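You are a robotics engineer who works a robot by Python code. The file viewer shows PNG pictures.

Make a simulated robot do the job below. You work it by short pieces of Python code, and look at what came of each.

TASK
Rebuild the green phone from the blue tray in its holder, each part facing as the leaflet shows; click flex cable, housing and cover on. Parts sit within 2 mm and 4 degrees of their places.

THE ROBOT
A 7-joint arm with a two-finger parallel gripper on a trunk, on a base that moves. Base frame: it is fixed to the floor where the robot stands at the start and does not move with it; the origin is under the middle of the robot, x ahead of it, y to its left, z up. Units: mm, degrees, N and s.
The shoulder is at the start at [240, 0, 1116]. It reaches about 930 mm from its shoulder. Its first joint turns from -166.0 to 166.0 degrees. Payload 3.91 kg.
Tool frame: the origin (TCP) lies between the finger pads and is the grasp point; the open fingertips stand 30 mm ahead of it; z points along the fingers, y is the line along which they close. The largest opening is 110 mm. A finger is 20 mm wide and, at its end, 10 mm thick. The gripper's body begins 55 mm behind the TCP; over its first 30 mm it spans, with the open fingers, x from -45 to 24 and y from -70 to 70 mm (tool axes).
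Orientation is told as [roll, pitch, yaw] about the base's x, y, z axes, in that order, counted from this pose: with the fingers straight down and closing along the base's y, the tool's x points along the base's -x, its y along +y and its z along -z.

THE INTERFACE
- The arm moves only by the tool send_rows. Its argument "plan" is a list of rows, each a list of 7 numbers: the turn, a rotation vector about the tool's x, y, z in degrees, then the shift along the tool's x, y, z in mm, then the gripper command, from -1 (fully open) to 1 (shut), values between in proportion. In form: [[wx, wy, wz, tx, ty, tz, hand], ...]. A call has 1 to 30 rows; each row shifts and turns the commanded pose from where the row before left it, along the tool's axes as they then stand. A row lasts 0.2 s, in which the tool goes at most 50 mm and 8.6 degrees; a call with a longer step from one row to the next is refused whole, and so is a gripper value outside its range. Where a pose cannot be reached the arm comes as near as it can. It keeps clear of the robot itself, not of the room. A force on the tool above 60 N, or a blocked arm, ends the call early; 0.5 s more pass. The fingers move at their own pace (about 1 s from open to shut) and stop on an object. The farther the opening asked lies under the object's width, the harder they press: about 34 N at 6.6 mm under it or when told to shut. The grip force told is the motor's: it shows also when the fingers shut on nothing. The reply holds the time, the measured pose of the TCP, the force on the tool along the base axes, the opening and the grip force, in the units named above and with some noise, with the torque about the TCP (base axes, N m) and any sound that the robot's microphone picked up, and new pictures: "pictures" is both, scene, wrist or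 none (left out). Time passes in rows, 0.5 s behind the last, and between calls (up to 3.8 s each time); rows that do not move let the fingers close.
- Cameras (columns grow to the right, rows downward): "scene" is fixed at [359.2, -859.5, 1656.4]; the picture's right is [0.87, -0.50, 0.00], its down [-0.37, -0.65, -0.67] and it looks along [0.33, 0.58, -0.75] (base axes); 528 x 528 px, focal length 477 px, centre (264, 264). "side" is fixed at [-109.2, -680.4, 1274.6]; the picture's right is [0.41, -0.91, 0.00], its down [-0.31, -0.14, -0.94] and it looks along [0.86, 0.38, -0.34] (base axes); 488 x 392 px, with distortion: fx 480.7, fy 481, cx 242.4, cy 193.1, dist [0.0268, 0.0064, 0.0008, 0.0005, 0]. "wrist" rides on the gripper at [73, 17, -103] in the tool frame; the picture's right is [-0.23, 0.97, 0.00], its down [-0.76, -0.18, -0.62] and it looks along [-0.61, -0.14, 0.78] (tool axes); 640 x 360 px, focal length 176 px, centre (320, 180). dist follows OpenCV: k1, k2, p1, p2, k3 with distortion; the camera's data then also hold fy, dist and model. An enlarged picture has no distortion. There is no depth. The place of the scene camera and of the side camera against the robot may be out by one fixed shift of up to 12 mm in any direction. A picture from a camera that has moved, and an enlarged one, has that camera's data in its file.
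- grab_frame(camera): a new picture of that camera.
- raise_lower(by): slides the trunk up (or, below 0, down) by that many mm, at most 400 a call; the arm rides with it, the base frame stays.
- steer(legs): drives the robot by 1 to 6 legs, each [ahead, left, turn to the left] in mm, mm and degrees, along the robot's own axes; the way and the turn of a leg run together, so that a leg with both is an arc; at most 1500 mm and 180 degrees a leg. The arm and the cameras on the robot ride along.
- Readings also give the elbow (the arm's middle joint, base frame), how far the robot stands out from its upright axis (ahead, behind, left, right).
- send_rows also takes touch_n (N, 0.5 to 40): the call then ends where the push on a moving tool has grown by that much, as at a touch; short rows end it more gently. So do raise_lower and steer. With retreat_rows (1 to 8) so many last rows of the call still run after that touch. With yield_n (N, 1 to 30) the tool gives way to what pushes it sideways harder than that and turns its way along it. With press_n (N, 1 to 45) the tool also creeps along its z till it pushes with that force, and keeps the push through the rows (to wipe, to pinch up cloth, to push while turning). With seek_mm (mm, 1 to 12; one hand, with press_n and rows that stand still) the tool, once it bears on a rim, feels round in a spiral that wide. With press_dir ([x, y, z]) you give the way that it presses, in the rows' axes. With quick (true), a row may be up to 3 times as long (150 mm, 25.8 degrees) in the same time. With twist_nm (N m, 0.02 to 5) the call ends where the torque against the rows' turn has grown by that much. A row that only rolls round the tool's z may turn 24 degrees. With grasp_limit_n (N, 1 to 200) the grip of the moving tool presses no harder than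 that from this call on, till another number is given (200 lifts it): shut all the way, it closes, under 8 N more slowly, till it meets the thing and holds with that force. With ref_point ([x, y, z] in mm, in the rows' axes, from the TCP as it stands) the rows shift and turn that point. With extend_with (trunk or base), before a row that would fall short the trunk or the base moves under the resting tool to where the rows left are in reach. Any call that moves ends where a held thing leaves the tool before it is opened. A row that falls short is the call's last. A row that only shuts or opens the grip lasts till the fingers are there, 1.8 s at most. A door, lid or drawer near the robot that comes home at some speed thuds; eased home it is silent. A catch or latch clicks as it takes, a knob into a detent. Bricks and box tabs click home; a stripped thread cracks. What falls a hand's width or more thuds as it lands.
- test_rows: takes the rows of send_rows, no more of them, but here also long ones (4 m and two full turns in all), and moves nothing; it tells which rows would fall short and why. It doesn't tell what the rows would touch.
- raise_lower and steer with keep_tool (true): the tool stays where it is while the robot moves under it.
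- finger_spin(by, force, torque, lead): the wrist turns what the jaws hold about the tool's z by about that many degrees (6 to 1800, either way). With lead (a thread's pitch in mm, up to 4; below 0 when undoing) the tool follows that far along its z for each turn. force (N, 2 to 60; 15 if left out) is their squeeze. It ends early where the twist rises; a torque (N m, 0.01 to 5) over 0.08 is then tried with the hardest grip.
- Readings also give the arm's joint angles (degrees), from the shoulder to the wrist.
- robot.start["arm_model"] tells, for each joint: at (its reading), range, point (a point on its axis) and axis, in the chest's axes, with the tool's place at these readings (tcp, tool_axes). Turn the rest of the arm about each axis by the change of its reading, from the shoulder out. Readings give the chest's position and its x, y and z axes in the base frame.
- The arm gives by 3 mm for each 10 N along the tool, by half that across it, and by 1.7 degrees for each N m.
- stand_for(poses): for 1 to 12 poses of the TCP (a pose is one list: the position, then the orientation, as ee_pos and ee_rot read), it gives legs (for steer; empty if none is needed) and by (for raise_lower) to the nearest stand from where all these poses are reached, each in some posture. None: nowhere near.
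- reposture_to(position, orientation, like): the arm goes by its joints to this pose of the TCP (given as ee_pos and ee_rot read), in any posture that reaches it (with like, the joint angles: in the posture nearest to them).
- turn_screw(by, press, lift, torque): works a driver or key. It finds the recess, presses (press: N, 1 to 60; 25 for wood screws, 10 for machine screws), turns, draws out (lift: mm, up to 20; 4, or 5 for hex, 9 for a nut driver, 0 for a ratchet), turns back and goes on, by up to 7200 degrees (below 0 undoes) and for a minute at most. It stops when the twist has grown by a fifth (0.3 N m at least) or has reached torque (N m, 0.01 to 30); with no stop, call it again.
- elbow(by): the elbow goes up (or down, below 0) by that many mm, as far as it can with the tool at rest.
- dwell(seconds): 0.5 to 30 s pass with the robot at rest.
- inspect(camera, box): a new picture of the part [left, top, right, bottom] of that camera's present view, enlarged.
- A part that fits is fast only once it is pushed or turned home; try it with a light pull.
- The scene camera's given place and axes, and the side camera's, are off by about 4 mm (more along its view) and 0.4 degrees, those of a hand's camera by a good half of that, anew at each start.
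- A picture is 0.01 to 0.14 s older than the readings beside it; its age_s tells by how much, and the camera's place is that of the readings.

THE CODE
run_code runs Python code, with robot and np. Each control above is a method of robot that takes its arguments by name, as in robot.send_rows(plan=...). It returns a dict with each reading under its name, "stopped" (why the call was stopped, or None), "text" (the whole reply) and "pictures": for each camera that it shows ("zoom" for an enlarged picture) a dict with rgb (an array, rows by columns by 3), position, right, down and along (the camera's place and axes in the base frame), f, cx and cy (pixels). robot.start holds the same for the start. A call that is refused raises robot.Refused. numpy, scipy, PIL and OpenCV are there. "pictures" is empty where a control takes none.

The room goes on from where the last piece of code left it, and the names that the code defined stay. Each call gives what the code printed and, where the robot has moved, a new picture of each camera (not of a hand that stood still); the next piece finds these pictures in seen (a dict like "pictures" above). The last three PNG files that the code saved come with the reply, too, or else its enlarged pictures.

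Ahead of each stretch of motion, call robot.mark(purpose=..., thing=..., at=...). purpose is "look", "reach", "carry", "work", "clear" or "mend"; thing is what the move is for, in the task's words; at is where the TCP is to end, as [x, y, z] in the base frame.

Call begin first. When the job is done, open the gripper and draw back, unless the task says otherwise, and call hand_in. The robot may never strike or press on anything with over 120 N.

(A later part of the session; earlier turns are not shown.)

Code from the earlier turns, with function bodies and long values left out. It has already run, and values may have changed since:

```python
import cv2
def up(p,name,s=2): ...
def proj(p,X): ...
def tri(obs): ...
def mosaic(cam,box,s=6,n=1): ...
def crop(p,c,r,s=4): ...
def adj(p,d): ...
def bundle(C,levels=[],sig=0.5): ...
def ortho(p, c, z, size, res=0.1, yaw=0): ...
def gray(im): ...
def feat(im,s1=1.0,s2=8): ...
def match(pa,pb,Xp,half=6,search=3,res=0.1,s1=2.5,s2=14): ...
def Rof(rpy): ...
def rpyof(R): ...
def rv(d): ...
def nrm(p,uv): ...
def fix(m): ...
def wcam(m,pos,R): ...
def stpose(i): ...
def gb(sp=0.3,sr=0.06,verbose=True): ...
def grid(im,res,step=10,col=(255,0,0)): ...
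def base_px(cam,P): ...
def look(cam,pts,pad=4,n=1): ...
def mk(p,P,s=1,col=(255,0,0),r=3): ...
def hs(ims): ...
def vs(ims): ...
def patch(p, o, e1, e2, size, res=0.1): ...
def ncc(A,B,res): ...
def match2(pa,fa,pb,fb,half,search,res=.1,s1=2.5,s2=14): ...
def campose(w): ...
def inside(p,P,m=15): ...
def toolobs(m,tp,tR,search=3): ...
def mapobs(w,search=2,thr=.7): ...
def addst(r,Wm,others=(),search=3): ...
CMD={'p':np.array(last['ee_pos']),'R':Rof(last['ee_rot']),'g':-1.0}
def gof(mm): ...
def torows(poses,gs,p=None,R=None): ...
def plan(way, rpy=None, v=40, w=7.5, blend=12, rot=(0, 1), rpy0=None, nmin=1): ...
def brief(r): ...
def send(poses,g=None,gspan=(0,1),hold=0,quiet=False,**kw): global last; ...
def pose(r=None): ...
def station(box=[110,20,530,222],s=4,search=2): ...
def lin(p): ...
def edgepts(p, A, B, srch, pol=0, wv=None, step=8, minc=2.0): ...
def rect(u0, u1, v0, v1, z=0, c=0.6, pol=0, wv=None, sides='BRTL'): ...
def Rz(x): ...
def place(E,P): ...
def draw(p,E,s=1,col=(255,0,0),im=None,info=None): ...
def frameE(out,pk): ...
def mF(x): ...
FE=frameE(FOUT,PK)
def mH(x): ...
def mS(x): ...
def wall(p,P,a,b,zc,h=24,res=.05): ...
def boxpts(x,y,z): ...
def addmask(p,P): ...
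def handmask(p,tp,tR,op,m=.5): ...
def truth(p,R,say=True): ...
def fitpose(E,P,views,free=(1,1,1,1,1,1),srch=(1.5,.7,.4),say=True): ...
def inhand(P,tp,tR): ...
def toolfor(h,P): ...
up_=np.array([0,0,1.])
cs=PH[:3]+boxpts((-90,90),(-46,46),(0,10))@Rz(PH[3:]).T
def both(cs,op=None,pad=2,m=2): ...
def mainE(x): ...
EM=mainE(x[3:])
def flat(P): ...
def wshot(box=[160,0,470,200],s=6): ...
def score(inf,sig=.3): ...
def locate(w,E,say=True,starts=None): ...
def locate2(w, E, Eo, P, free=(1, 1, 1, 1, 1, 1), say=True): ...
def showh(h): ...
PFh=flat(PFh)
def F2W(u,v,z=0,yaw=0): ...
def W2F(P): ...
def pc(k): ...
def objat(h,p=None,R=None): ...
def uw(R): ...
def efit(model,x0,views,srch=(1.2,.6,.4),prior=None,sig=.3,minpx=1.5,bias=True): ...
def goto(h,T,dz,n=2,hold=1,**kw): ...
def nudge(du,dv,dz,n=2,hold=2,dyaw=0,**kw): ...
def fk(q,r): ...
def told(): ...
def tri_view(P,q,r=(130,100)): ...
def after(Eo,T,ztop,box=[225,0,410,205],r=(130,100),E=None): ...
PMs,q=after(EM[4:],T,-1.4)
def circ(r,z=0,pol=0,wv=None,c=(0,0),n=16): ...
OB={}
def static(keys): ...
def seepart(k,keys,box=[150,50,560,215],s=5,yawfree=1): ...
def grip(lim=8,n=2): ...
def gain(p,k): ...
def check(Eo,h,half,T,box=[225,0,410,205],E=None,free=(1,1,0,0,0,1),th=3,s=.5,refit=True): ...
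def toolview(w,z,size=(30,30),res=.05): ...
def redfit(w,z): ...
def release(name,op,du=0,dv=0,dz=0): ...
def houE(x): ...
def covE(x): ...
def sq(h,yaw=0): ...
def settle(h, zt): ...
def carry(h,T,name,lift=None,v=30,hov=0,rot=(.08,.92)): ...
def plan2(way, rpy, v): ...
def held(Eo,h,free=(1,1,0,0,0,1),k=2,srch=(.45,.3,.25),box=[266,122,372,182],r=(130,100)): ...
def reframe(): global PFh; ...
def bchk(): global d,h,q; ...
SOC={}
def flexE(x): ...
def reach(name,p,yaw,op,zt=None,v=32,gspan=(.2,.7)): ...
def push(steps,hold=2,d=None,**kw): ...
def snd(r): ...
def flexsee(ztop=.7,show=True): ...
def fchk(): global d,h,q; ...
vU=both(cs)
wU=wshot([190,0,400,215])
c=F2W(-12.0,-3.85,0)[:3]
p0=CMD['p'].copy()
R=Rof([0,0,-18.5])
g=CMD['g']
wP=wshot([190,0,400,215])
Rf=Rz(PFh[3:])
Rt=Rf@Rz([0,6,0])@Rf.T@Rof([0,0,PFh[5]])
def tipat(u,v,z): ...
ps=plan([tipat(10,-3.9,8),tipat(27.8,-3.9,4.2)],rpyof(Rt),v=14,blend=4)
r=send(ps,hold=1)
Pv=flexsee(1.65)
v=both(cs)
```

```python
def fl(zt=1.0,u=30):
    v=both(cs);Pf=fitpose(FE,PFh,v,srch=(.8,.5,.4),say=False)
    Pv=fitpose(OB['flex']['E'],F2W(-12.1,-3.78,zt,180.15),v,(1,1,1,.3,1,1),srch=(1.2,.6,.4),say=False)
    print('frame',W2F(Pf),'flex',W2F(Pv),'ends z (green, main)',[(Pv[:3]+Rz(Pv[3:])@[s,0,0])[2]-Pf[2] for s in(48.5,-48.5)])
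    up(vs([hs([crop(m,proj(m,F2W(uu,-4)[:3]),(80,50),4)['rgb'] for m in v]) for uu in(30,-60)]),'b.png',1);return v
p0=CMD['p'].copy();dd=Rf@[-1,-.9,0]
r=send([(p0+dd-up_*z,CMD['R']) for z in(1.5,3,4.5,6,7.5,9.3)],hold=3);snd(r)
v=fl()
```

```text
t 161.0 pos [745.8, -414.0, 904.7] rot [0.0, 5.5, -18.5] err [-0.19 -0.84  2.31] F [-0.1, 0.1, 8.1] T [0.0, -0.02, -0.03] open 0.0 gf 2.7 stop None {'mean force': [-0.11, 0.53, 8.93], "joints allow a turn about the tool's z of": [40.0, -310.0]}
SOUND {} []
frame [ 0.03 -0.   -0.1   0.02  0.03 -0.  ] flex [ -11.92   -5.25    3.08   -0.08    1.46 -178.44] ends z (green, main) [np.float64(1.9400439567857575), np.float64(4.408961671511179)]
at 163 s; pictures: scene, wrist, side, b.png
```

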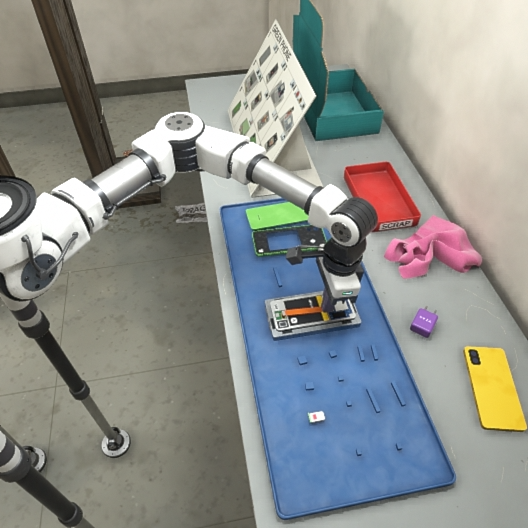

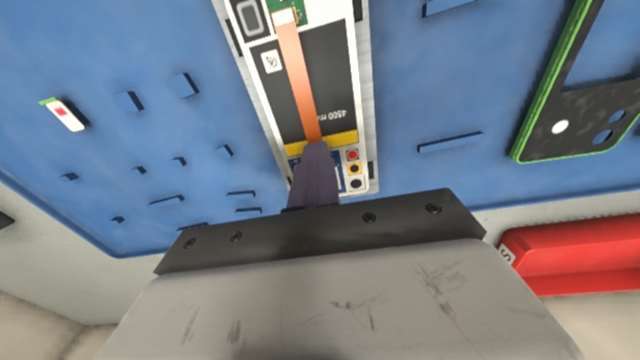

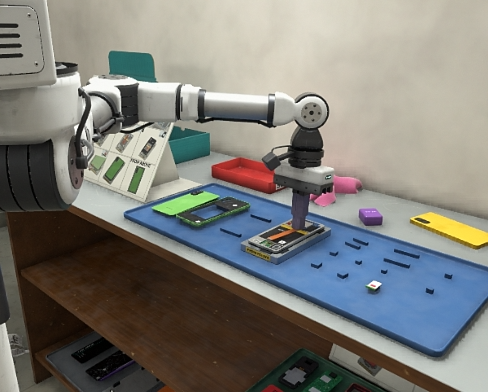

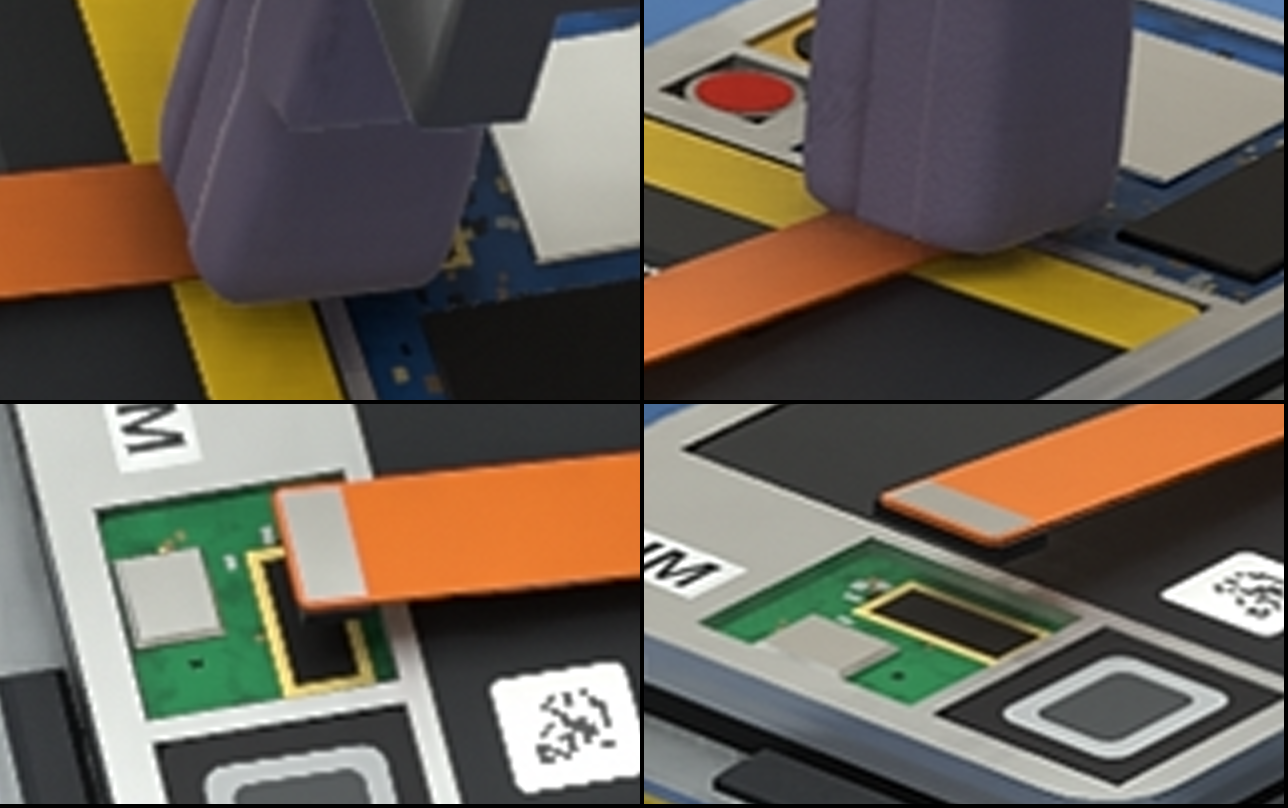

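```python
pc=CMD['p'].copy();Rc=CMD['R'].copy()
CMD['p']=pc+up_*3.6
w=wshot([190,0,420,215]);q=locate(w,place(FE,PFh));CMD['p']=pc
tc=q['tp']+q['tR']@[0,0,30];print('tip centre',W2F(np.r_[tc,0,0,0])[:3],rpyof(q['tR']),'edge',W2F(np.r_[q['tp']+q['tR']@[-10,0,30],0,0,0])[:3],'defl',q['tp']-pc)
for pit,z in((-5.5,5.2),(-4.5,4.2),(-3.5,3.2)):
    P0=F2W(-12.1,-3.78,z,180.15);P0[4]=pit
    Pv=fitpose(OB['flex']['E'],P0,v+[q],(1,1,1,.3,1,1),srch=(1.5,.6,.4));print(W2F(Pv),[W2F(np.r_[Pv[:3]+Rz(Pv[3:])@[s,0,0],0,0,0])[:3] for s in(48.5,-41,-48.5)])
up(hs([draw(crop(m,proj(m,Pv[:3]),(200,110),1.7),place(OB['flex']['E'],Pv)) for m in v]),'b.png',1)
print(OB['flex']['E']);print([(e[0].round(1),e[1].round(1)) for e in FE])
```

```text
loc [791] 723 [0.07] sd [0.01 0.01 0.01 0.02 0.01 0.  ]
tip centre [28.16 -5.01  0.41] [ -0.24   5.43 -18.5 ] edge [38.11 -5.   -0.54] defl [-0.19 -1.13  3.88]
pose [ 705.67 -400.04  879.99   -0.84   -4.85  160.96] [61, 38, 223] [0.13, 0.24, 0.05] sd [0.01 0.01 0.02 0.12 0.04 0.01]
[-11.58  -4.12   4.    -0.84  -4.85 179.49] [array([-59.91,  -3.69,   8.1 ]), array([29.27, -4.49,  0.53]), array([36.74, -4.55, -0.1 ])]
pose [ 705.67 -400.04  879.99   -0.84   -4.85  160.96] [61, 38, 223] [0.13, 0.24, 0.05] sd [0.01 0.01 0.02 0.12 0.04 0.01]
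[-11.58  -4.12   4.    -0.84  -4.85 179.49] [array([-59.91,  -3.69,   8.1 ]), array([29.27, -4.49,  0.53]), array([36.74, -4.55, -0.1 ])]
pose [ 705.67 -400.04  879.99   -0.84   -4.85  160.96] [61, 38, 223] [0.13, 0.24, 0.05] sd [0.01 0.01 0.02 0.12 0.04 0.01]
[-11.58  -4.12   4.    -0.84  -4.85 179.49] [array([-59.91,  -3.69,   8.1 ]), array([29.27, -4.49,  0.53]), array([36.74, -4.55, -0.1 ])]
[(array([-51.57,   5.13,   0.  ]), array([-51.57,  -5.13,   0.  ]), 1, (1, 0, 0)), (array([-50.57,  -6.13,   0.  ]), array([50.57, -6.13,  0.  ]), 1, (1, 0, 0)), (array([51.57, -5.13,  0.  ]), array([51.57,  5.13,  0.  ]), 1, (1, 0, 0)), (array([50.57,  6.13,  0.  ]), array([-50.57,   6.13,   0.  ]), 1, (1, 0, 0)), (array([-45.83,   5.2 ,   0.  ]), array([-45.83,  -5.2 ,   0.  ]), -1, (0, 0, 1)), (array([45.83, -5.2 ,  0.  ]), array([45.83,  5.2 ,  0.  ]), -1, (0, 0, 1))]
[(array([-80.8,  29.2,   0. ]), array([-80.8, -29.2,   0. ])), (array([-73.8, -36.2,   0. ]), array([ 73.8, -36.2,   0. ])), (array([ 80.8, -29.2,   0. ]), array([80.8, 29.2,  0. ])), (array([73.8, 36.2,  0. ]), array([-73.8,  36.2,   0. ])), (array([59.7, 32.4,  0. ]), array([59.7, 16.7,  0. ])), (array([60.3, 16.1,  0. ]), array([75.9, 16.1,  0. ])), (array([76.5, 16.7,  0. ]), array([76.5, 32.4,  0. ])), (array([75.9, 33. ,  0. ]), array([60.3, 33. ,  0. ])), (array([44.7, 30.3,  0. ]), array([44.7, 18.8,  0. ])), (array([45.3, 18.2,  0. ]), array([56.8, 18.2,  0. ])), (array([57.4, 18.8,  0. ]), array([57.4, 30.3,  0. ])), (array([56.8, 30.9,  0. ]), array([45.3, 30.9,  0. ])), (array([31.6, 29.3,  0. ]), array([31.6, 19.8,  0. ])), (array([32.2, 19.2,  0. ]), array([41.8, 19.2,  0. ])), (array([42.4, 19.8,  0. ]), array([42.4, 29.3,  0. ])), (array([41.8, 29.9,  0. ]), array([32.2, 29.9,  0. ])), (array([29.1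, 13.3,  0. ]), array([ 29.1, -32.4,   0. ])), (array([ 29.7, -33. ,   0. ]), array([ 67.4, -33. ,   0. ])), (array([ 76.5, -23.9,   0. ]), array([76.5, 13.3,  0. ])), (array([75.9, 13.9,  0. ]), array([29.7, 13.9,  0. ])), (array([-53.1,  30.9,   0. ]), array([-53.1, -30.8,   0. ])), (array([-52.5, -31.4,   0. ]), array([ 26.3, -31.4,   0. ])), (array([ 26.9, -30.8,   0. ]), array([26.9, 30.9,  0. ])), (array([26.3, 31.5,  0. ]), array([-52.5,  31.5,   0. ])), (array([-76.6,   8.8,   0. ]), array([-76.6, -11.8,   0. ])), (array([-76. , -12.4,   0. ]), array([-55.9, -12.4,   0. ])), (array([-55.3, -11.8,   0. ]), array([-55.3,   8.8,   0. ])), (array([-55.9,   9.4,   0. ]), array([-76. ,   9.4,   0. ])), (array([-76.6, -15.2,   0. ]), array([-76.6, -32.3,   0. ])), (array([-76. , -32.9,   0. ]), array([-55.9, -32.9,   0. ])), (array([-55.3, -32.3,   0. ]), array([-55.3, -15.2,   0. ])), (array([-55.9, -14.6,   0. ]), array([-76. , -14.6,   0. ]))]
at 173 s; pictures: b.png
```

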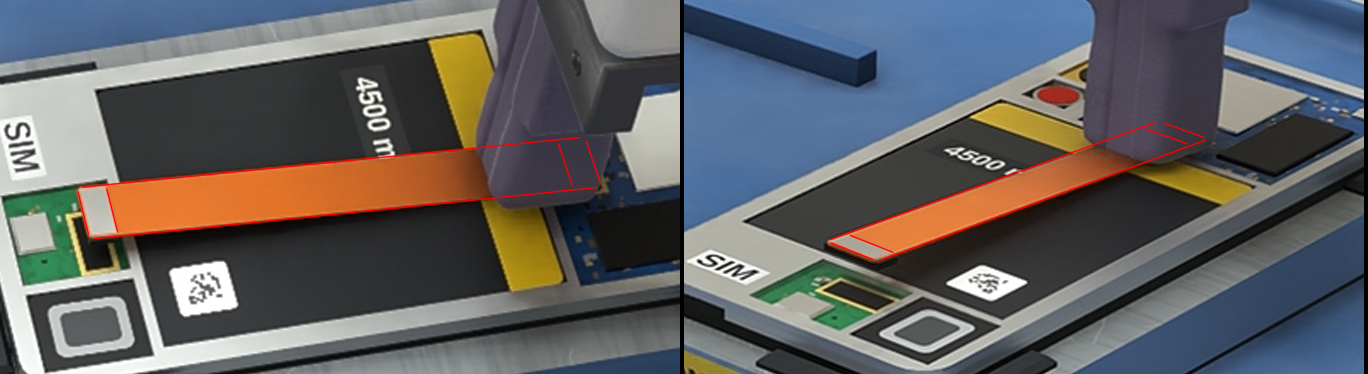

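```python
r=push([-1.5,-1.2,-1,-.8,-.8,-1,-2],hold=1);snd(r)
Pv=flexsee(1.4);print(W2F(Pv),[W2F(np.r_[Pv[:3]+Rz(Pv[3:])@[s,0,0],0,0,0])[:3] for s in(48.5,-48.5)]);print('tip centre',W2F(np.r_[CMD['p']+CMD['R']@[0,0,30],0,0,0])[:3])
```

```text
t 178.9 pos [745.4, -414.5, 909.4] rot [0.0, 5.8, -18.5] err [-0.59 -1.34 -1.29] F [0.6, -0.5, -0.3] T [-0.01, -0.04, 0.0] open 0.0 gf 2.5 stop None {"joints allow a turn about the tool's z of": [40.0, -310.0]}
SOUND {} []
pose [ 717.68 -399.63  875.95   -0.      0.01  -18.51] [254, 227] [0.12, 0.14] sd [0.02 0.01 0.02 0.02 0.01 0.02]
frame moved [-0.33  0.08 -0.04 -0.    0.01  0.03]
flex off [-0.64  0.31  0.28 -0.59 -0.03 -0.24] top 1.68 tips [30.56 -4.05  4.05]
[-12.74  -3.47   1.68  -0.59  -0.03 179.91] [array([-61.24,  -3.4 ,   1.7 ]), array([35.76, -3.54,  1.66])]
tip centre [27.55 -4.15  4.2 ]
at 179 s; pictures: scene, wrist, side, b.png
```

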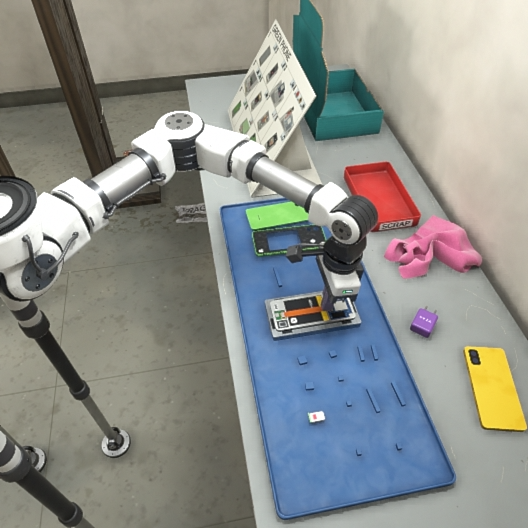

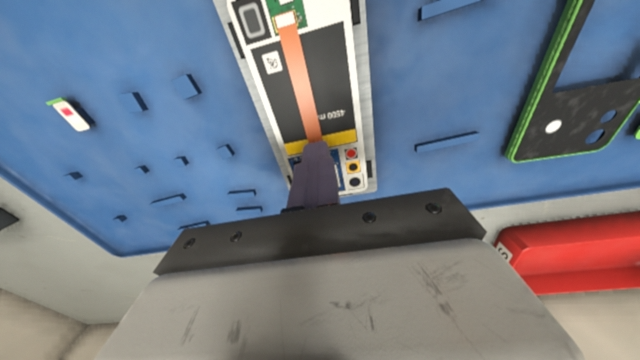

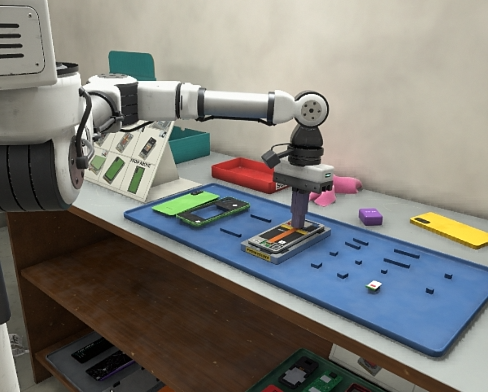

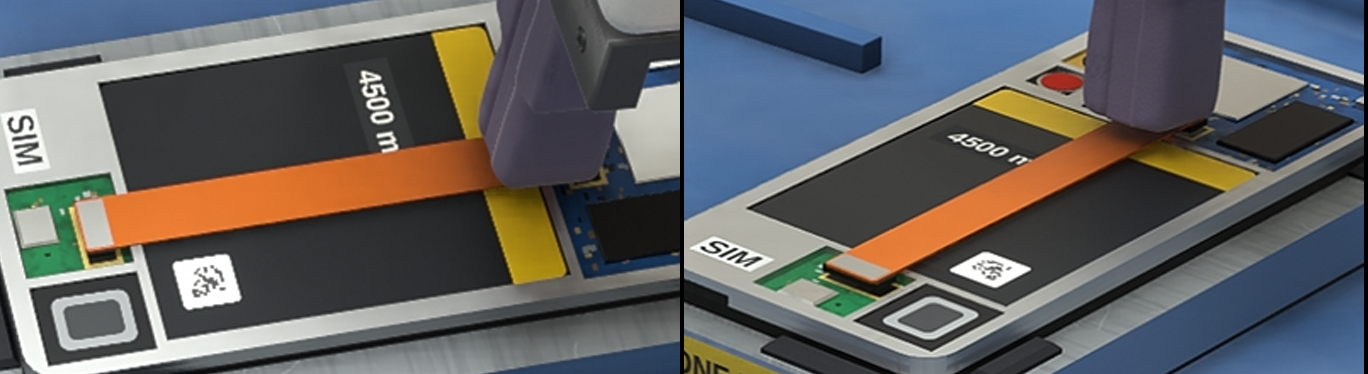

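```python
print('PMs',W2F(PMs));print('SOC',SOC);print([(e[0].round(1),e[1].round(1)) for e in EM]);print([(e[0].round(1),e[1].round(1)) for e in OB['grn']['E']])
v=both(cs)
# earlier wrist views, relocated on the frame
def reloc(w,u,z,R):
    p=F2W(u,-3.8,z)[:3];w2=wcam(w,p,R);w2['tp'],w2['tR']=p,R;handmask(w2,p,R,0);return locate(w2,place(FE,PFh))
qa=reloc(wU,-11.8,35.66,Rof([0,0,161.4]));qb=reloc(wP,-12,30.3,Rof([0,0,-18.9]))
qc=locate(wshot([190,0,420,215]),place(FE,PFh))
up(hs([ortho(m,PFh,PFh[2]-1.4,(80,170),.16,PFh[5]) for m in (qa,qb,qc,v[0],v[1])]),'a.png',1)
```

```text
PMs [53.13 -9.63 -1.42  0.   -0.11 -0.64]
SOC {'main': array([36.86, -3.6 ,  2.78,  6.5 ]), 'grn': array([-61.06,  -3.96,   2.72,   6.48])}
[(array([-23.5,  21.7,   0. ]), array([-23.5, -21.7,   0. ])), (array([-22. , -23.2,   0. ]), array([ 13.8, -23.2,   0. ])), (array([ 23.5, -13.5,   0. ]), array([23.5, 21.7,  0. ])), (array([22. , 23.2,  0. ]), array([-22. ,  23.2,   0. ])), (array([-18.6,  12.1,   0.2]), array([-18.6,  -0.1,   0.2])), (array([-18.2,  -0.5,   0.2]), array([-13.5,  -0.5,   0.2])), (array([-13.1,  -0.1,   0.2]), array([-13.1,  12.1,   0.2])), (array([-13.5,  12.5,   0.2]), array([-18.2,  12.5,   0.2])), (array([-19.7,  13.2,   0.2]), array([-19.7,  -1.2,   0.2])), (array([-19.3,  -1.6,   0.2]), array([-12.4,  -1.6,   0.2])), (array([-12. ,  -1.2,   0.2]), array([-12. ,  13.2,   0.2])), (array([-12.4,  13.6,   0.2]), array([-19.3,  13.6,   0.2])), (array([-5.4, -2.8,  0.8]), array([17.5, -2.8,  0.8])), (array([18.1, -2.2,  0.8]), array([18.1, 18.2,  0.8])), (array([17.5, 18.8,  0.8]), array([-5.4, 18.8,  0.8])), (array([-16.8, -20.1,   0.8]), array([  8.4, -20.1,   0.8])), (array([  9. , -19.5,   0.8]), array([ 9. , -6.9,  0.8]))]
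[(array([-10.5,   9.7,   0. ]), array([-10.5,  -9.7,   0. ])), (array([ -9.5, -10.7,   0. ]), array([  9.5, -10.7,   0. ])), (array([10.5, -9.7,  0. ]), array([10.5,  9.7,  0. ])), (array([ 9.5, 10.7,  0. ]), array([-9.5, 10.7,  0. ])), (array([-7.6,  8.6,  0.2]), array([-7.6, -3.5,  0.2])), (array([-7.2, -3.9,  0.2]), array([-2.5, -3.9,  0.2])), (array([-2.1, -3.5,  0.2]), array([-2.1,  8.6,  0.2])), (array([-2.5,  9. ,  0.2]), array([-7.2,  9. ,  0.2]))]
loc [823] 678 [0.13] sd [0.01 0.02 0.02 0.02 0.02 0.  ]
loc [600] 577 [0.08] sd [0.01 0.02 0.01 0.03 0.01 0.  ]
loc [767] 697 [0.06] sd [0.01 0.02 0.01 0.02 0.01 0.  ]
at 179 s; pictures: none, as the robot has not moved
```

```python
def fmask(m):addmask(m,F2W(-12.3,-3.7,0)[:3]+boxpts((-52.3,52.3),(-7,7),(-1.5,1.8))@Rz(PFh[3:]).T)
for m in (qa,qb,qc,*v):fmask(m)
Pm=fitpose(EM,F2W(53.1,-9.6,-1.42,-.3),[qa]+v,srch=(.6,.4,.3));print('main',W2F(Pm))
Pg=fitpose(OB['grn']['E'],F2W(-66,-1.5,-1.4,180),[qb,qc]+v,srch=(.6,.4,.3));print('grn',W2F(Pg))
Pb=fitpose(OB['bat']['E'],F2W(-13.1,0,-.2,180),[qa,qb,qc]+v,srch=(.6,.4,.3));print('bat',W2F(Pb))
up(hs([ortho(m,PFh,PFh[2]-1.4,(80,170),.2,PFh[5]) for m in (qa,qb,qc,v[0])]),'c.png',1)
```

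```text
pose [ 765.   -425.79  875.19   -1.59    0.08  -18.61] [257, 33, 22] [0.07, 0.35, 0.41] sd [0.01 0.   0.02 0.06 0.08 0.01]
main [53.17 -9.79 -0.81 -1.59  0.08 -0.1 ]
pose [ 654.81 -380.21  874.68   -0.36   -0.83  161.75] [69, 44, 13, 9] [0.1, 0.11, 0.19, 0.56] sd [0.01 0.01 0.03 0.15 0.3  0.05]
grn [ -65.79   -1.55   -1.32   -0.36   -0.83 -179.74]
pose [ 704.91 -395.66  875.93   -0.03    0.05  161.52] [161, 158, 296, 89, 76] [0.29, 0.15, 0.25, 0.32, 0.16] sd [0.   0.   0.01 0.02 0.02 0.01]
bat [ -13.37   -0.29   -0.06   -0.03    0.05 -179.97]
at 179 s; pictures: c.png
```

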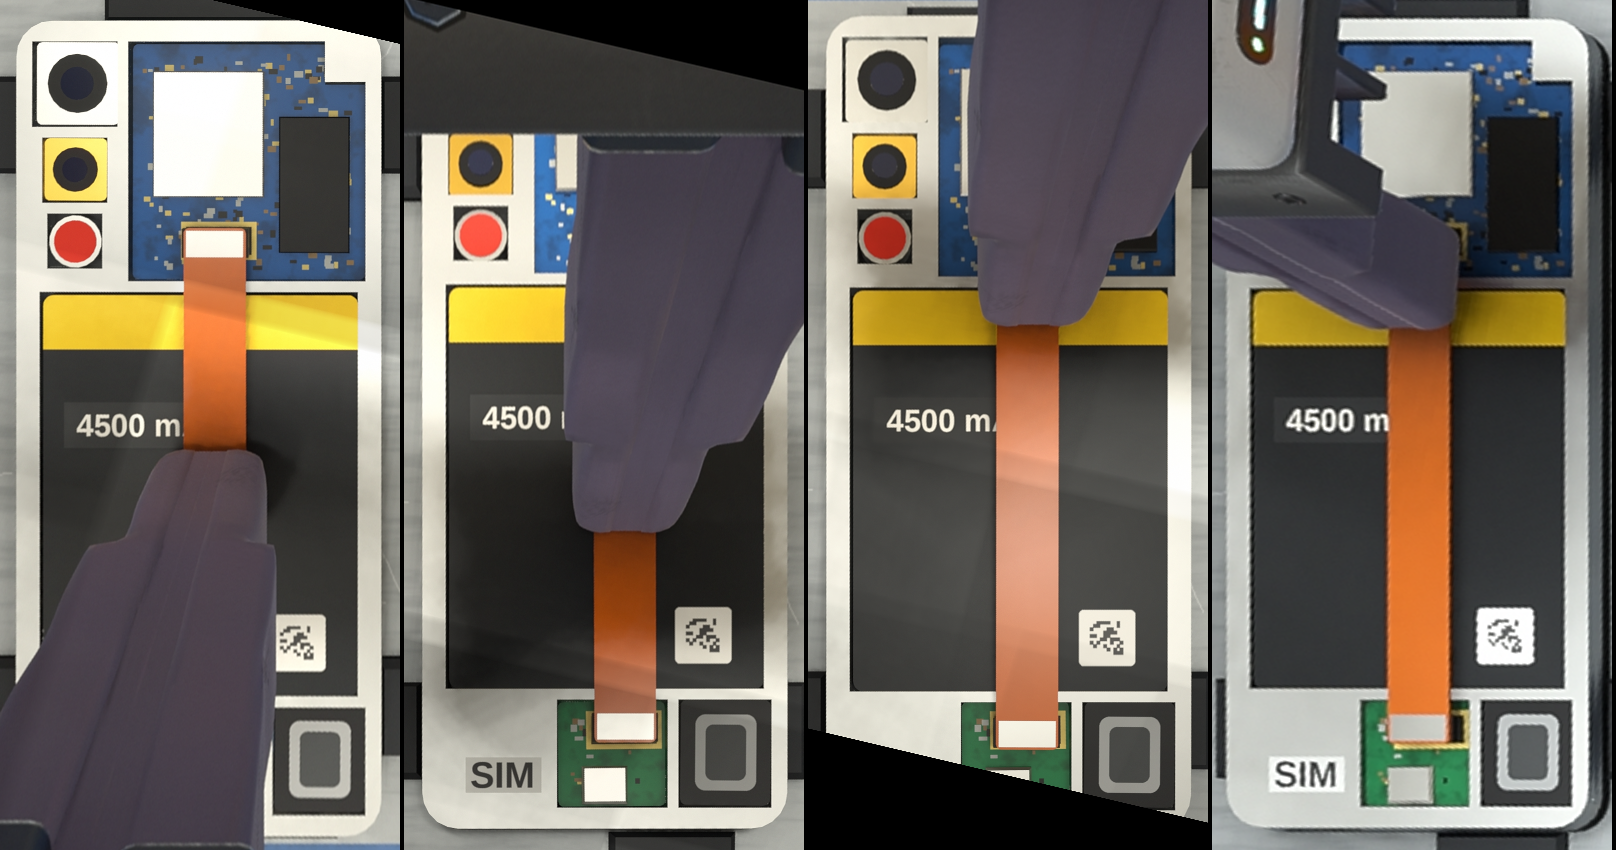

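```python
PFsave=PFh.copy()
PU=fitpose(FE,PFh,vU,srch=(1,.6,.4));PFh=PU.copy()
qa2=reloc(wU,-11.8,35.66,Rof([0,0,161.4]))
def hgt(u,v_,a,b,sz=(6,6),zs=np.arange(-2.6,.6,.05)):
    c=F2W(u,v_);sc=[]
    for z in zs:
        A=cv2.GaussianBlur(ortho(a,c,c[2]+z,sz,.1,c[5])[...,0].astype(np.float32),(0,0),2.2);B=ortho(b,c,c[2]+z,sz,.1,c[5])[...,0].astype(np.float32)
        sc.append(np.corrcoef(A.ravel(),B.ravel())[0,1])
    i=int(np.argmax(sc));return round(float(zs[i]),2),round(float(sc[i]),2)
for u,v_ in((35,9),(43,8),(44,-5),(43,-13),(33,-13),(65,-18),(71,-18),(64.8,-26)):print(u,v_,hgt(u,v_,qa2,vU[0],(5,5)),hgt(u,v_,qa2,vU[1],(5,5)))
PFh=PFsave
Lf=look('scene',[[800,60,900],[1000,60,900],[1000,300,1150],[800,300,1150]]) if False else None
a=mosaic('scene',[226,18,318,168]);print(a['rgb'].shape)
up(a['rgb'],'a.png',1.5)
```

```text
pose [ 718.1  -399.84  875.94   -0.      0.02  -18.55] [275, 230] [0.11, 0.1] sd [0.02 0.01 0.02 0.02 0.01 0.01]
loc [823] 678 [0.14] sd [0.01 0.02 0.02 0.02 0.02 0.  ]
35 9 (-2.6, 0.66) (-1.25, 0.64)
43 8 (-1.35, 0.98) (-1.15, 0.55)
44 -5 (-0.85, 0.89) (-0.15, 0.32)
43 -13 (-1.2, 0.95) (-1.25, 0.7)
33 -13 (-1.35, 0.98) (-1.15, 0.64)
65 -18 (-1.3, 0.96) (-1.25, 0.76)
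71 -18 (-1.25, 0.98) (-1.25, 0.96)
64.8 -26 (-1.3, 0.99) (-0.7, 0.23)
(900, 552, 3)
at 179 s; pictures: a.png
```

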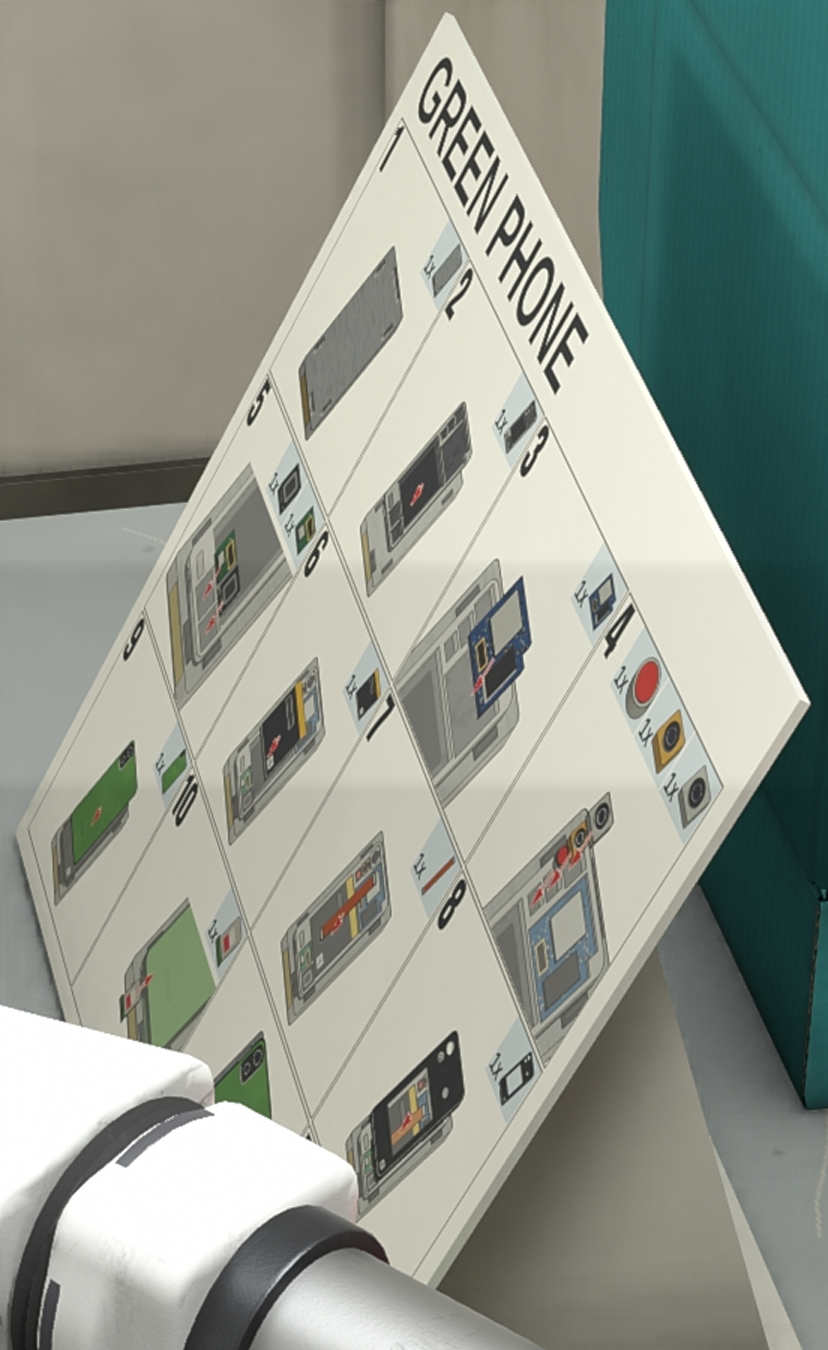

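```python
c=F2W(-12.6,-2.6,0)[:3];yw=PFh[5]+90
R=Rof([0,0,yw]);c=c-R@[0,.2,0]
robot.mark(purpose='work',thing='flex cable',at=(c+up_*30.5).round(1).tolist())
p0=CMD['p'].copy()
ps=plan([p0+up_*12,c+up_*46,c+up_*35],[0,0,yw],v=14,w=8.4,blend=4,rot=(.06,.86))
# the lean is taken out before the fingers open
a0=rpyof(CMD['R']);n=len(ps)
ps=[(p,Rof([0,a0[1]*max(0,1-(i+1)/6),rpyof(Rr)[2]])) for i,(p,Rr) in enumerate(ps)]
t=robot.test_rows(plan=torows(ps,[0]*len(ps)))['text'];print(n,t,np.linalg.norm(np.array(torows(ps,[0]*n))[:,:3],axis=1).max());assert t.startswith('every row')
r=send(ps,gof(86),gspan=(.3,.75),hold=1)
Pv=flexsee(1.65);print(rpyof(CMD['R']))
```

```text
18 every row is in reach 8.385430036676713
t 182.8 pos [704.9, -398.4, 911.0] rot [0.4, -0.5, 71.7] err [-0.2  -0.24  0.01] F [0.4, -0.7, -0.1] T [0.01, 0.04, 0.01] open 85.7 gf 0.1 stop None {"joints allow a turn about the tool's z of": [140.0, -210.0]}
pose [ 717.68 -399.62  875.95    0.01    0.01  -18.53] [238, 205] [0.11, 0.11] sd [0.02 0.02 0.02 0.02 0.01 0.01]
frame moved [-0.    0.01 -0.04  0.01  0.01 -0.02]
flex off [-0.    0.34  0.03 -0.72 -0.2  -0.08] top 1.68 tips [-12.21  -2.17   5.75]
[ 0.21 -0.25 71.56]
at 183 s; pictures: scene, wrist, side, b.png
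```

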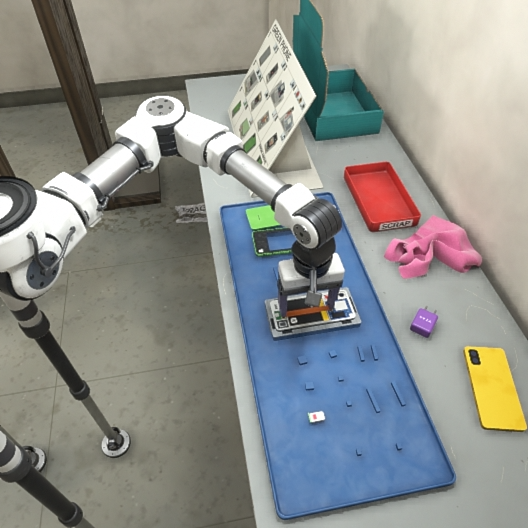

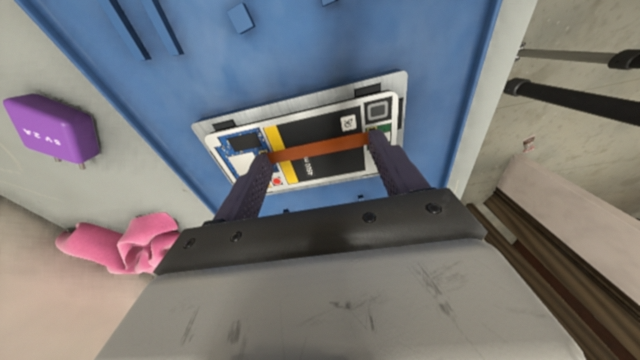

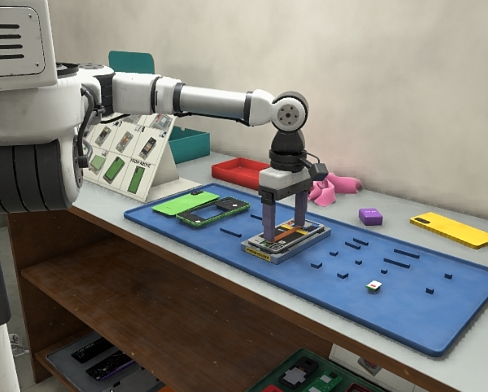

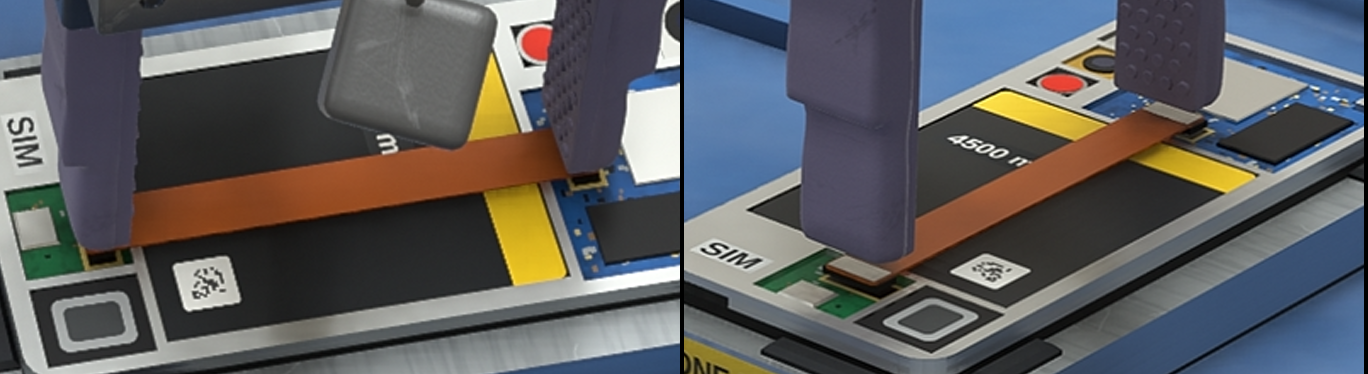

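```python
p0=CMD['p'].copy();R=Rof([0,0,PFh[5]+90])
r=send([(p0-up_*z,R) for z in(2,4,6,8,10.5,13,15.5,18,20.5)],hold=3);snd(r);print(r['text'])
v=fl(.5)
```

```text
t 185.3 pos [703.6, -399.3, 904.9] rot [-0.2, -0.3, 71.7] err [-1.82 -1.5  13.66] F [0.3, 1.3, 30.0] T [0.12, 0.34, -0.01] open 85.7 gf 0.1 stop None {'mean force': [0.02, 1.98, 31.38], "joints allow a turn about the tool's z of": [140.0, -200.0]}
SOUND {} []
time: 185.3
ee_pos: [703.6, -399.3, 904.9]
ee_rot: [-0.2, -0.3, 71.7]
ft_force: [0.3, 1.3, 30.0]
mean force: [0.02, 1.98, 31.38]
wrist_torque: [0.12, 0.34, -0.01]
opening: 85.7
gripper_force: 0.1
joint angles: [-53.5, 94.9, 94.6, 110.7, 87.1, 84.1, 32.8]
elbow: [584.1, -60.3, 1143.4]
joints allow a turn about the tool's z of: [140.0, -200.0]
trunk travel left (down, up): [-631.0, 51.0]
robot x, y, heading: [43.3, -160.1, -18.8]
stands out: [764.0, 340.0, 340.0, 340.0]
chest position: [170.0, -205.3, 1116.0]
chest axes: [[0.947, -0.3211, 0.0024], [0.3211, 0.947, -0.0001], [-0.0023, 0.0009, 1.0]]
frame [ 0.01 -0.04 -0.21  0.13 -0.03 -0.01] flex [ -12.1    -3.87    0.25   -0.07   -0.22 -179.85] ends z (green, main) [np.float64(0.6348330776296507), np.float64(0.2677945304563991)]
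at 185 s; pictures: scene, wrist, side, b.png
```

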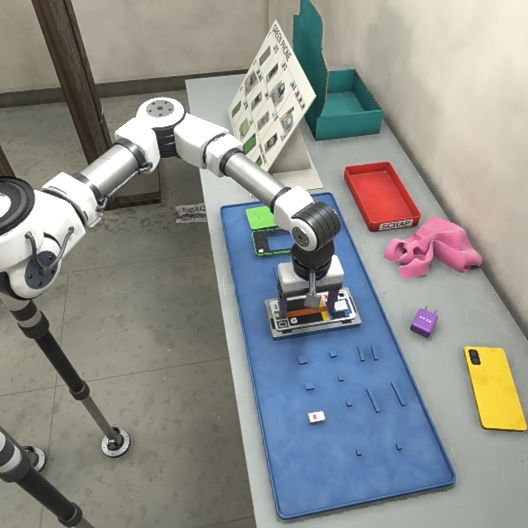

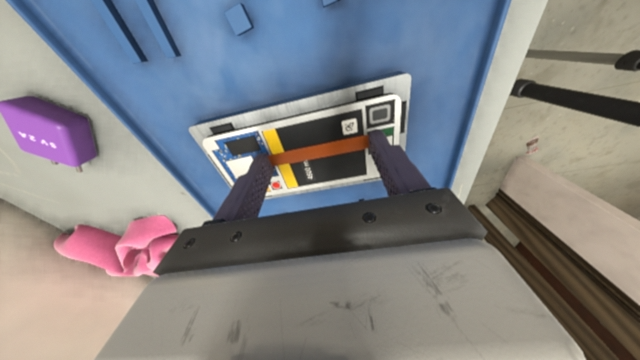

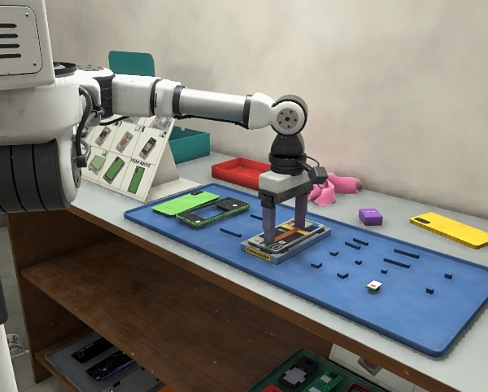

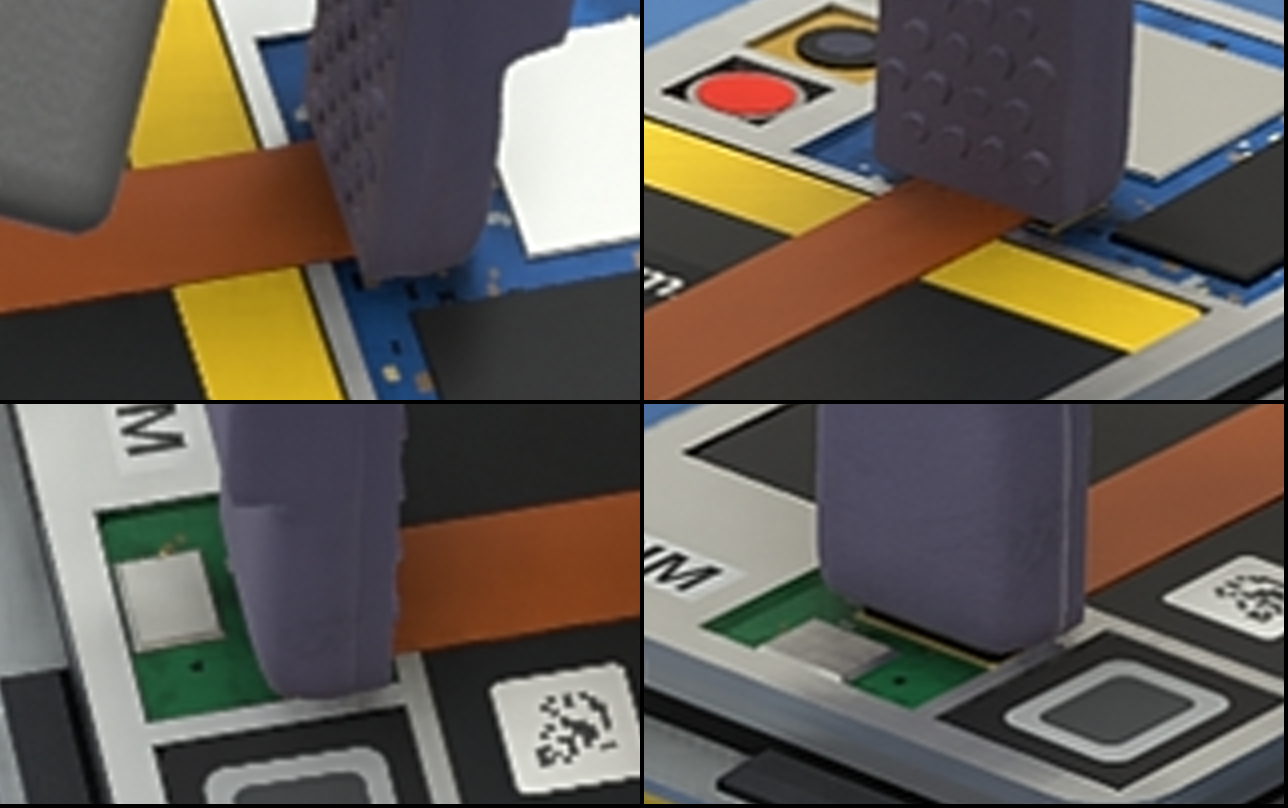

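```python
r=push([-4,-5,-4,-3,-3],hold=1);snd(r)
v=fl(1.0)
Pv=flexsee(1.0)
```

```text
t 186.6 pos [704.9, -398.7, 909.0] rot [-0.3, -0.4, 71.7] err [-0.52 -0.9  -1.24] F [0.5, 0.9, 0.0] T [-0.02, -0.03, 0.01] open 85.7 gf 0.1 stop None {"joints allow a turn about the tool's z of": [140.0, -210.0]}
SOUND {} []
frame [ 0.01 -0.07 -0.04  0.04  0.01 -0.01] flex [ -12.09   -3.95    1.78   -0.37   -0.36 -179.74] ends z (green, main) [np.float64(2.122514615217824), np.float64(1.5097060412156225)]
pose [ 717.68 -399.69  875.95    0.04    0.01  -18.54] [224, 197] [0.11, 0.11] sd [0.02 0.02 0.02 0.02 0.01 0.02]
frame moved [ 0.01 -0.06 -0.04  0.04  0.01 -0.01]
flex off [ 0.    0.05  0.66 -0.79 -0.22 -0.07] top 1.66 tips [-12.59  -2.98   4.37]
at 187 s; pictures: scene, wrist, side, b.png
```

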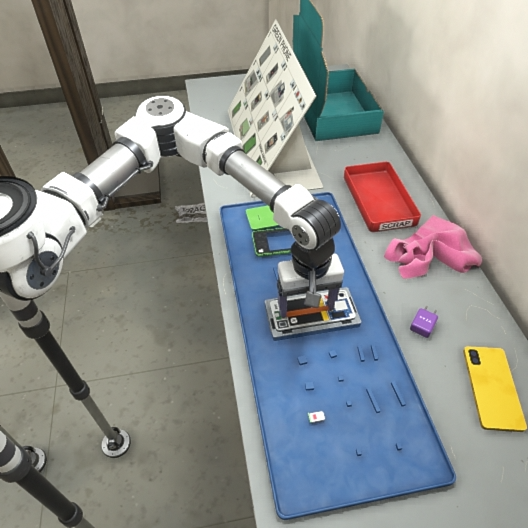

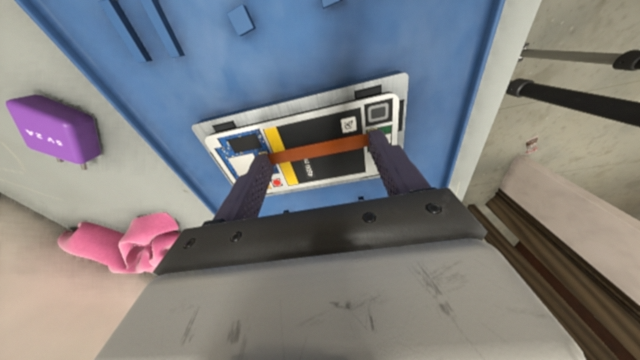

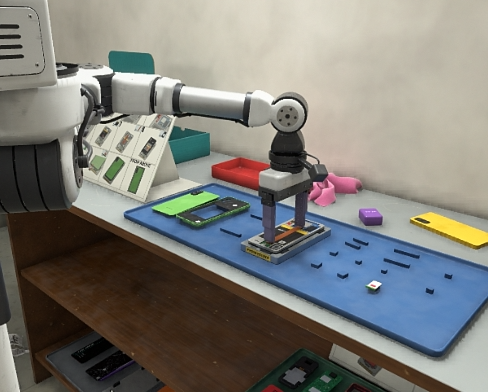

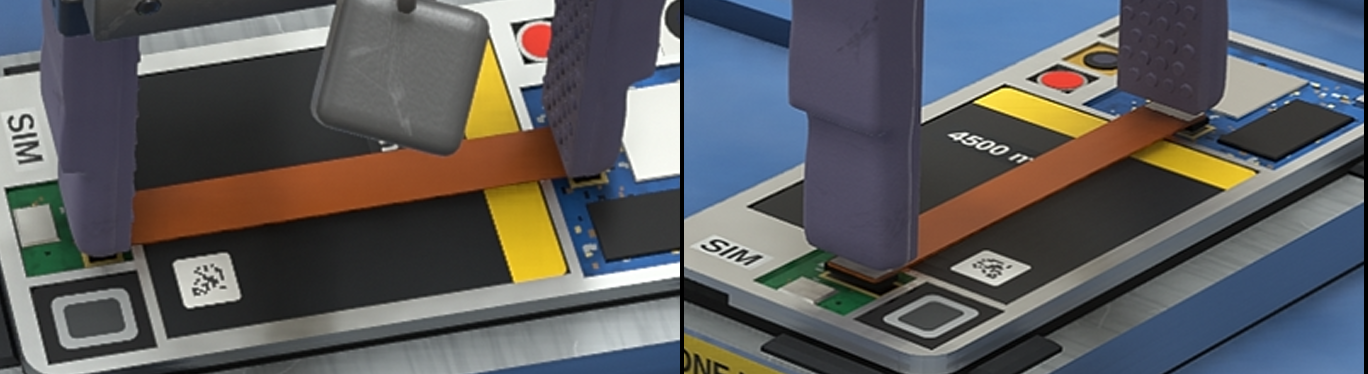

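```python
def avg(cam,box,n=6):
    return np.mean([robot.inspect(camera=cam,box=box)['pictures']['zoom']['rgb'].astype(float) for _ in range(n)],0).astype(np.uint8)
a=avg('scene',[255,107,281,133]);b=avg('side',[110,124,146,153]);c_=avg('scene',[248,64,282,98])
up(hs([a,c_]),'a.png',1.6);up(b,'b.png',2.2)
```

```text
at 187 s; pictures: a.png, b.png
```

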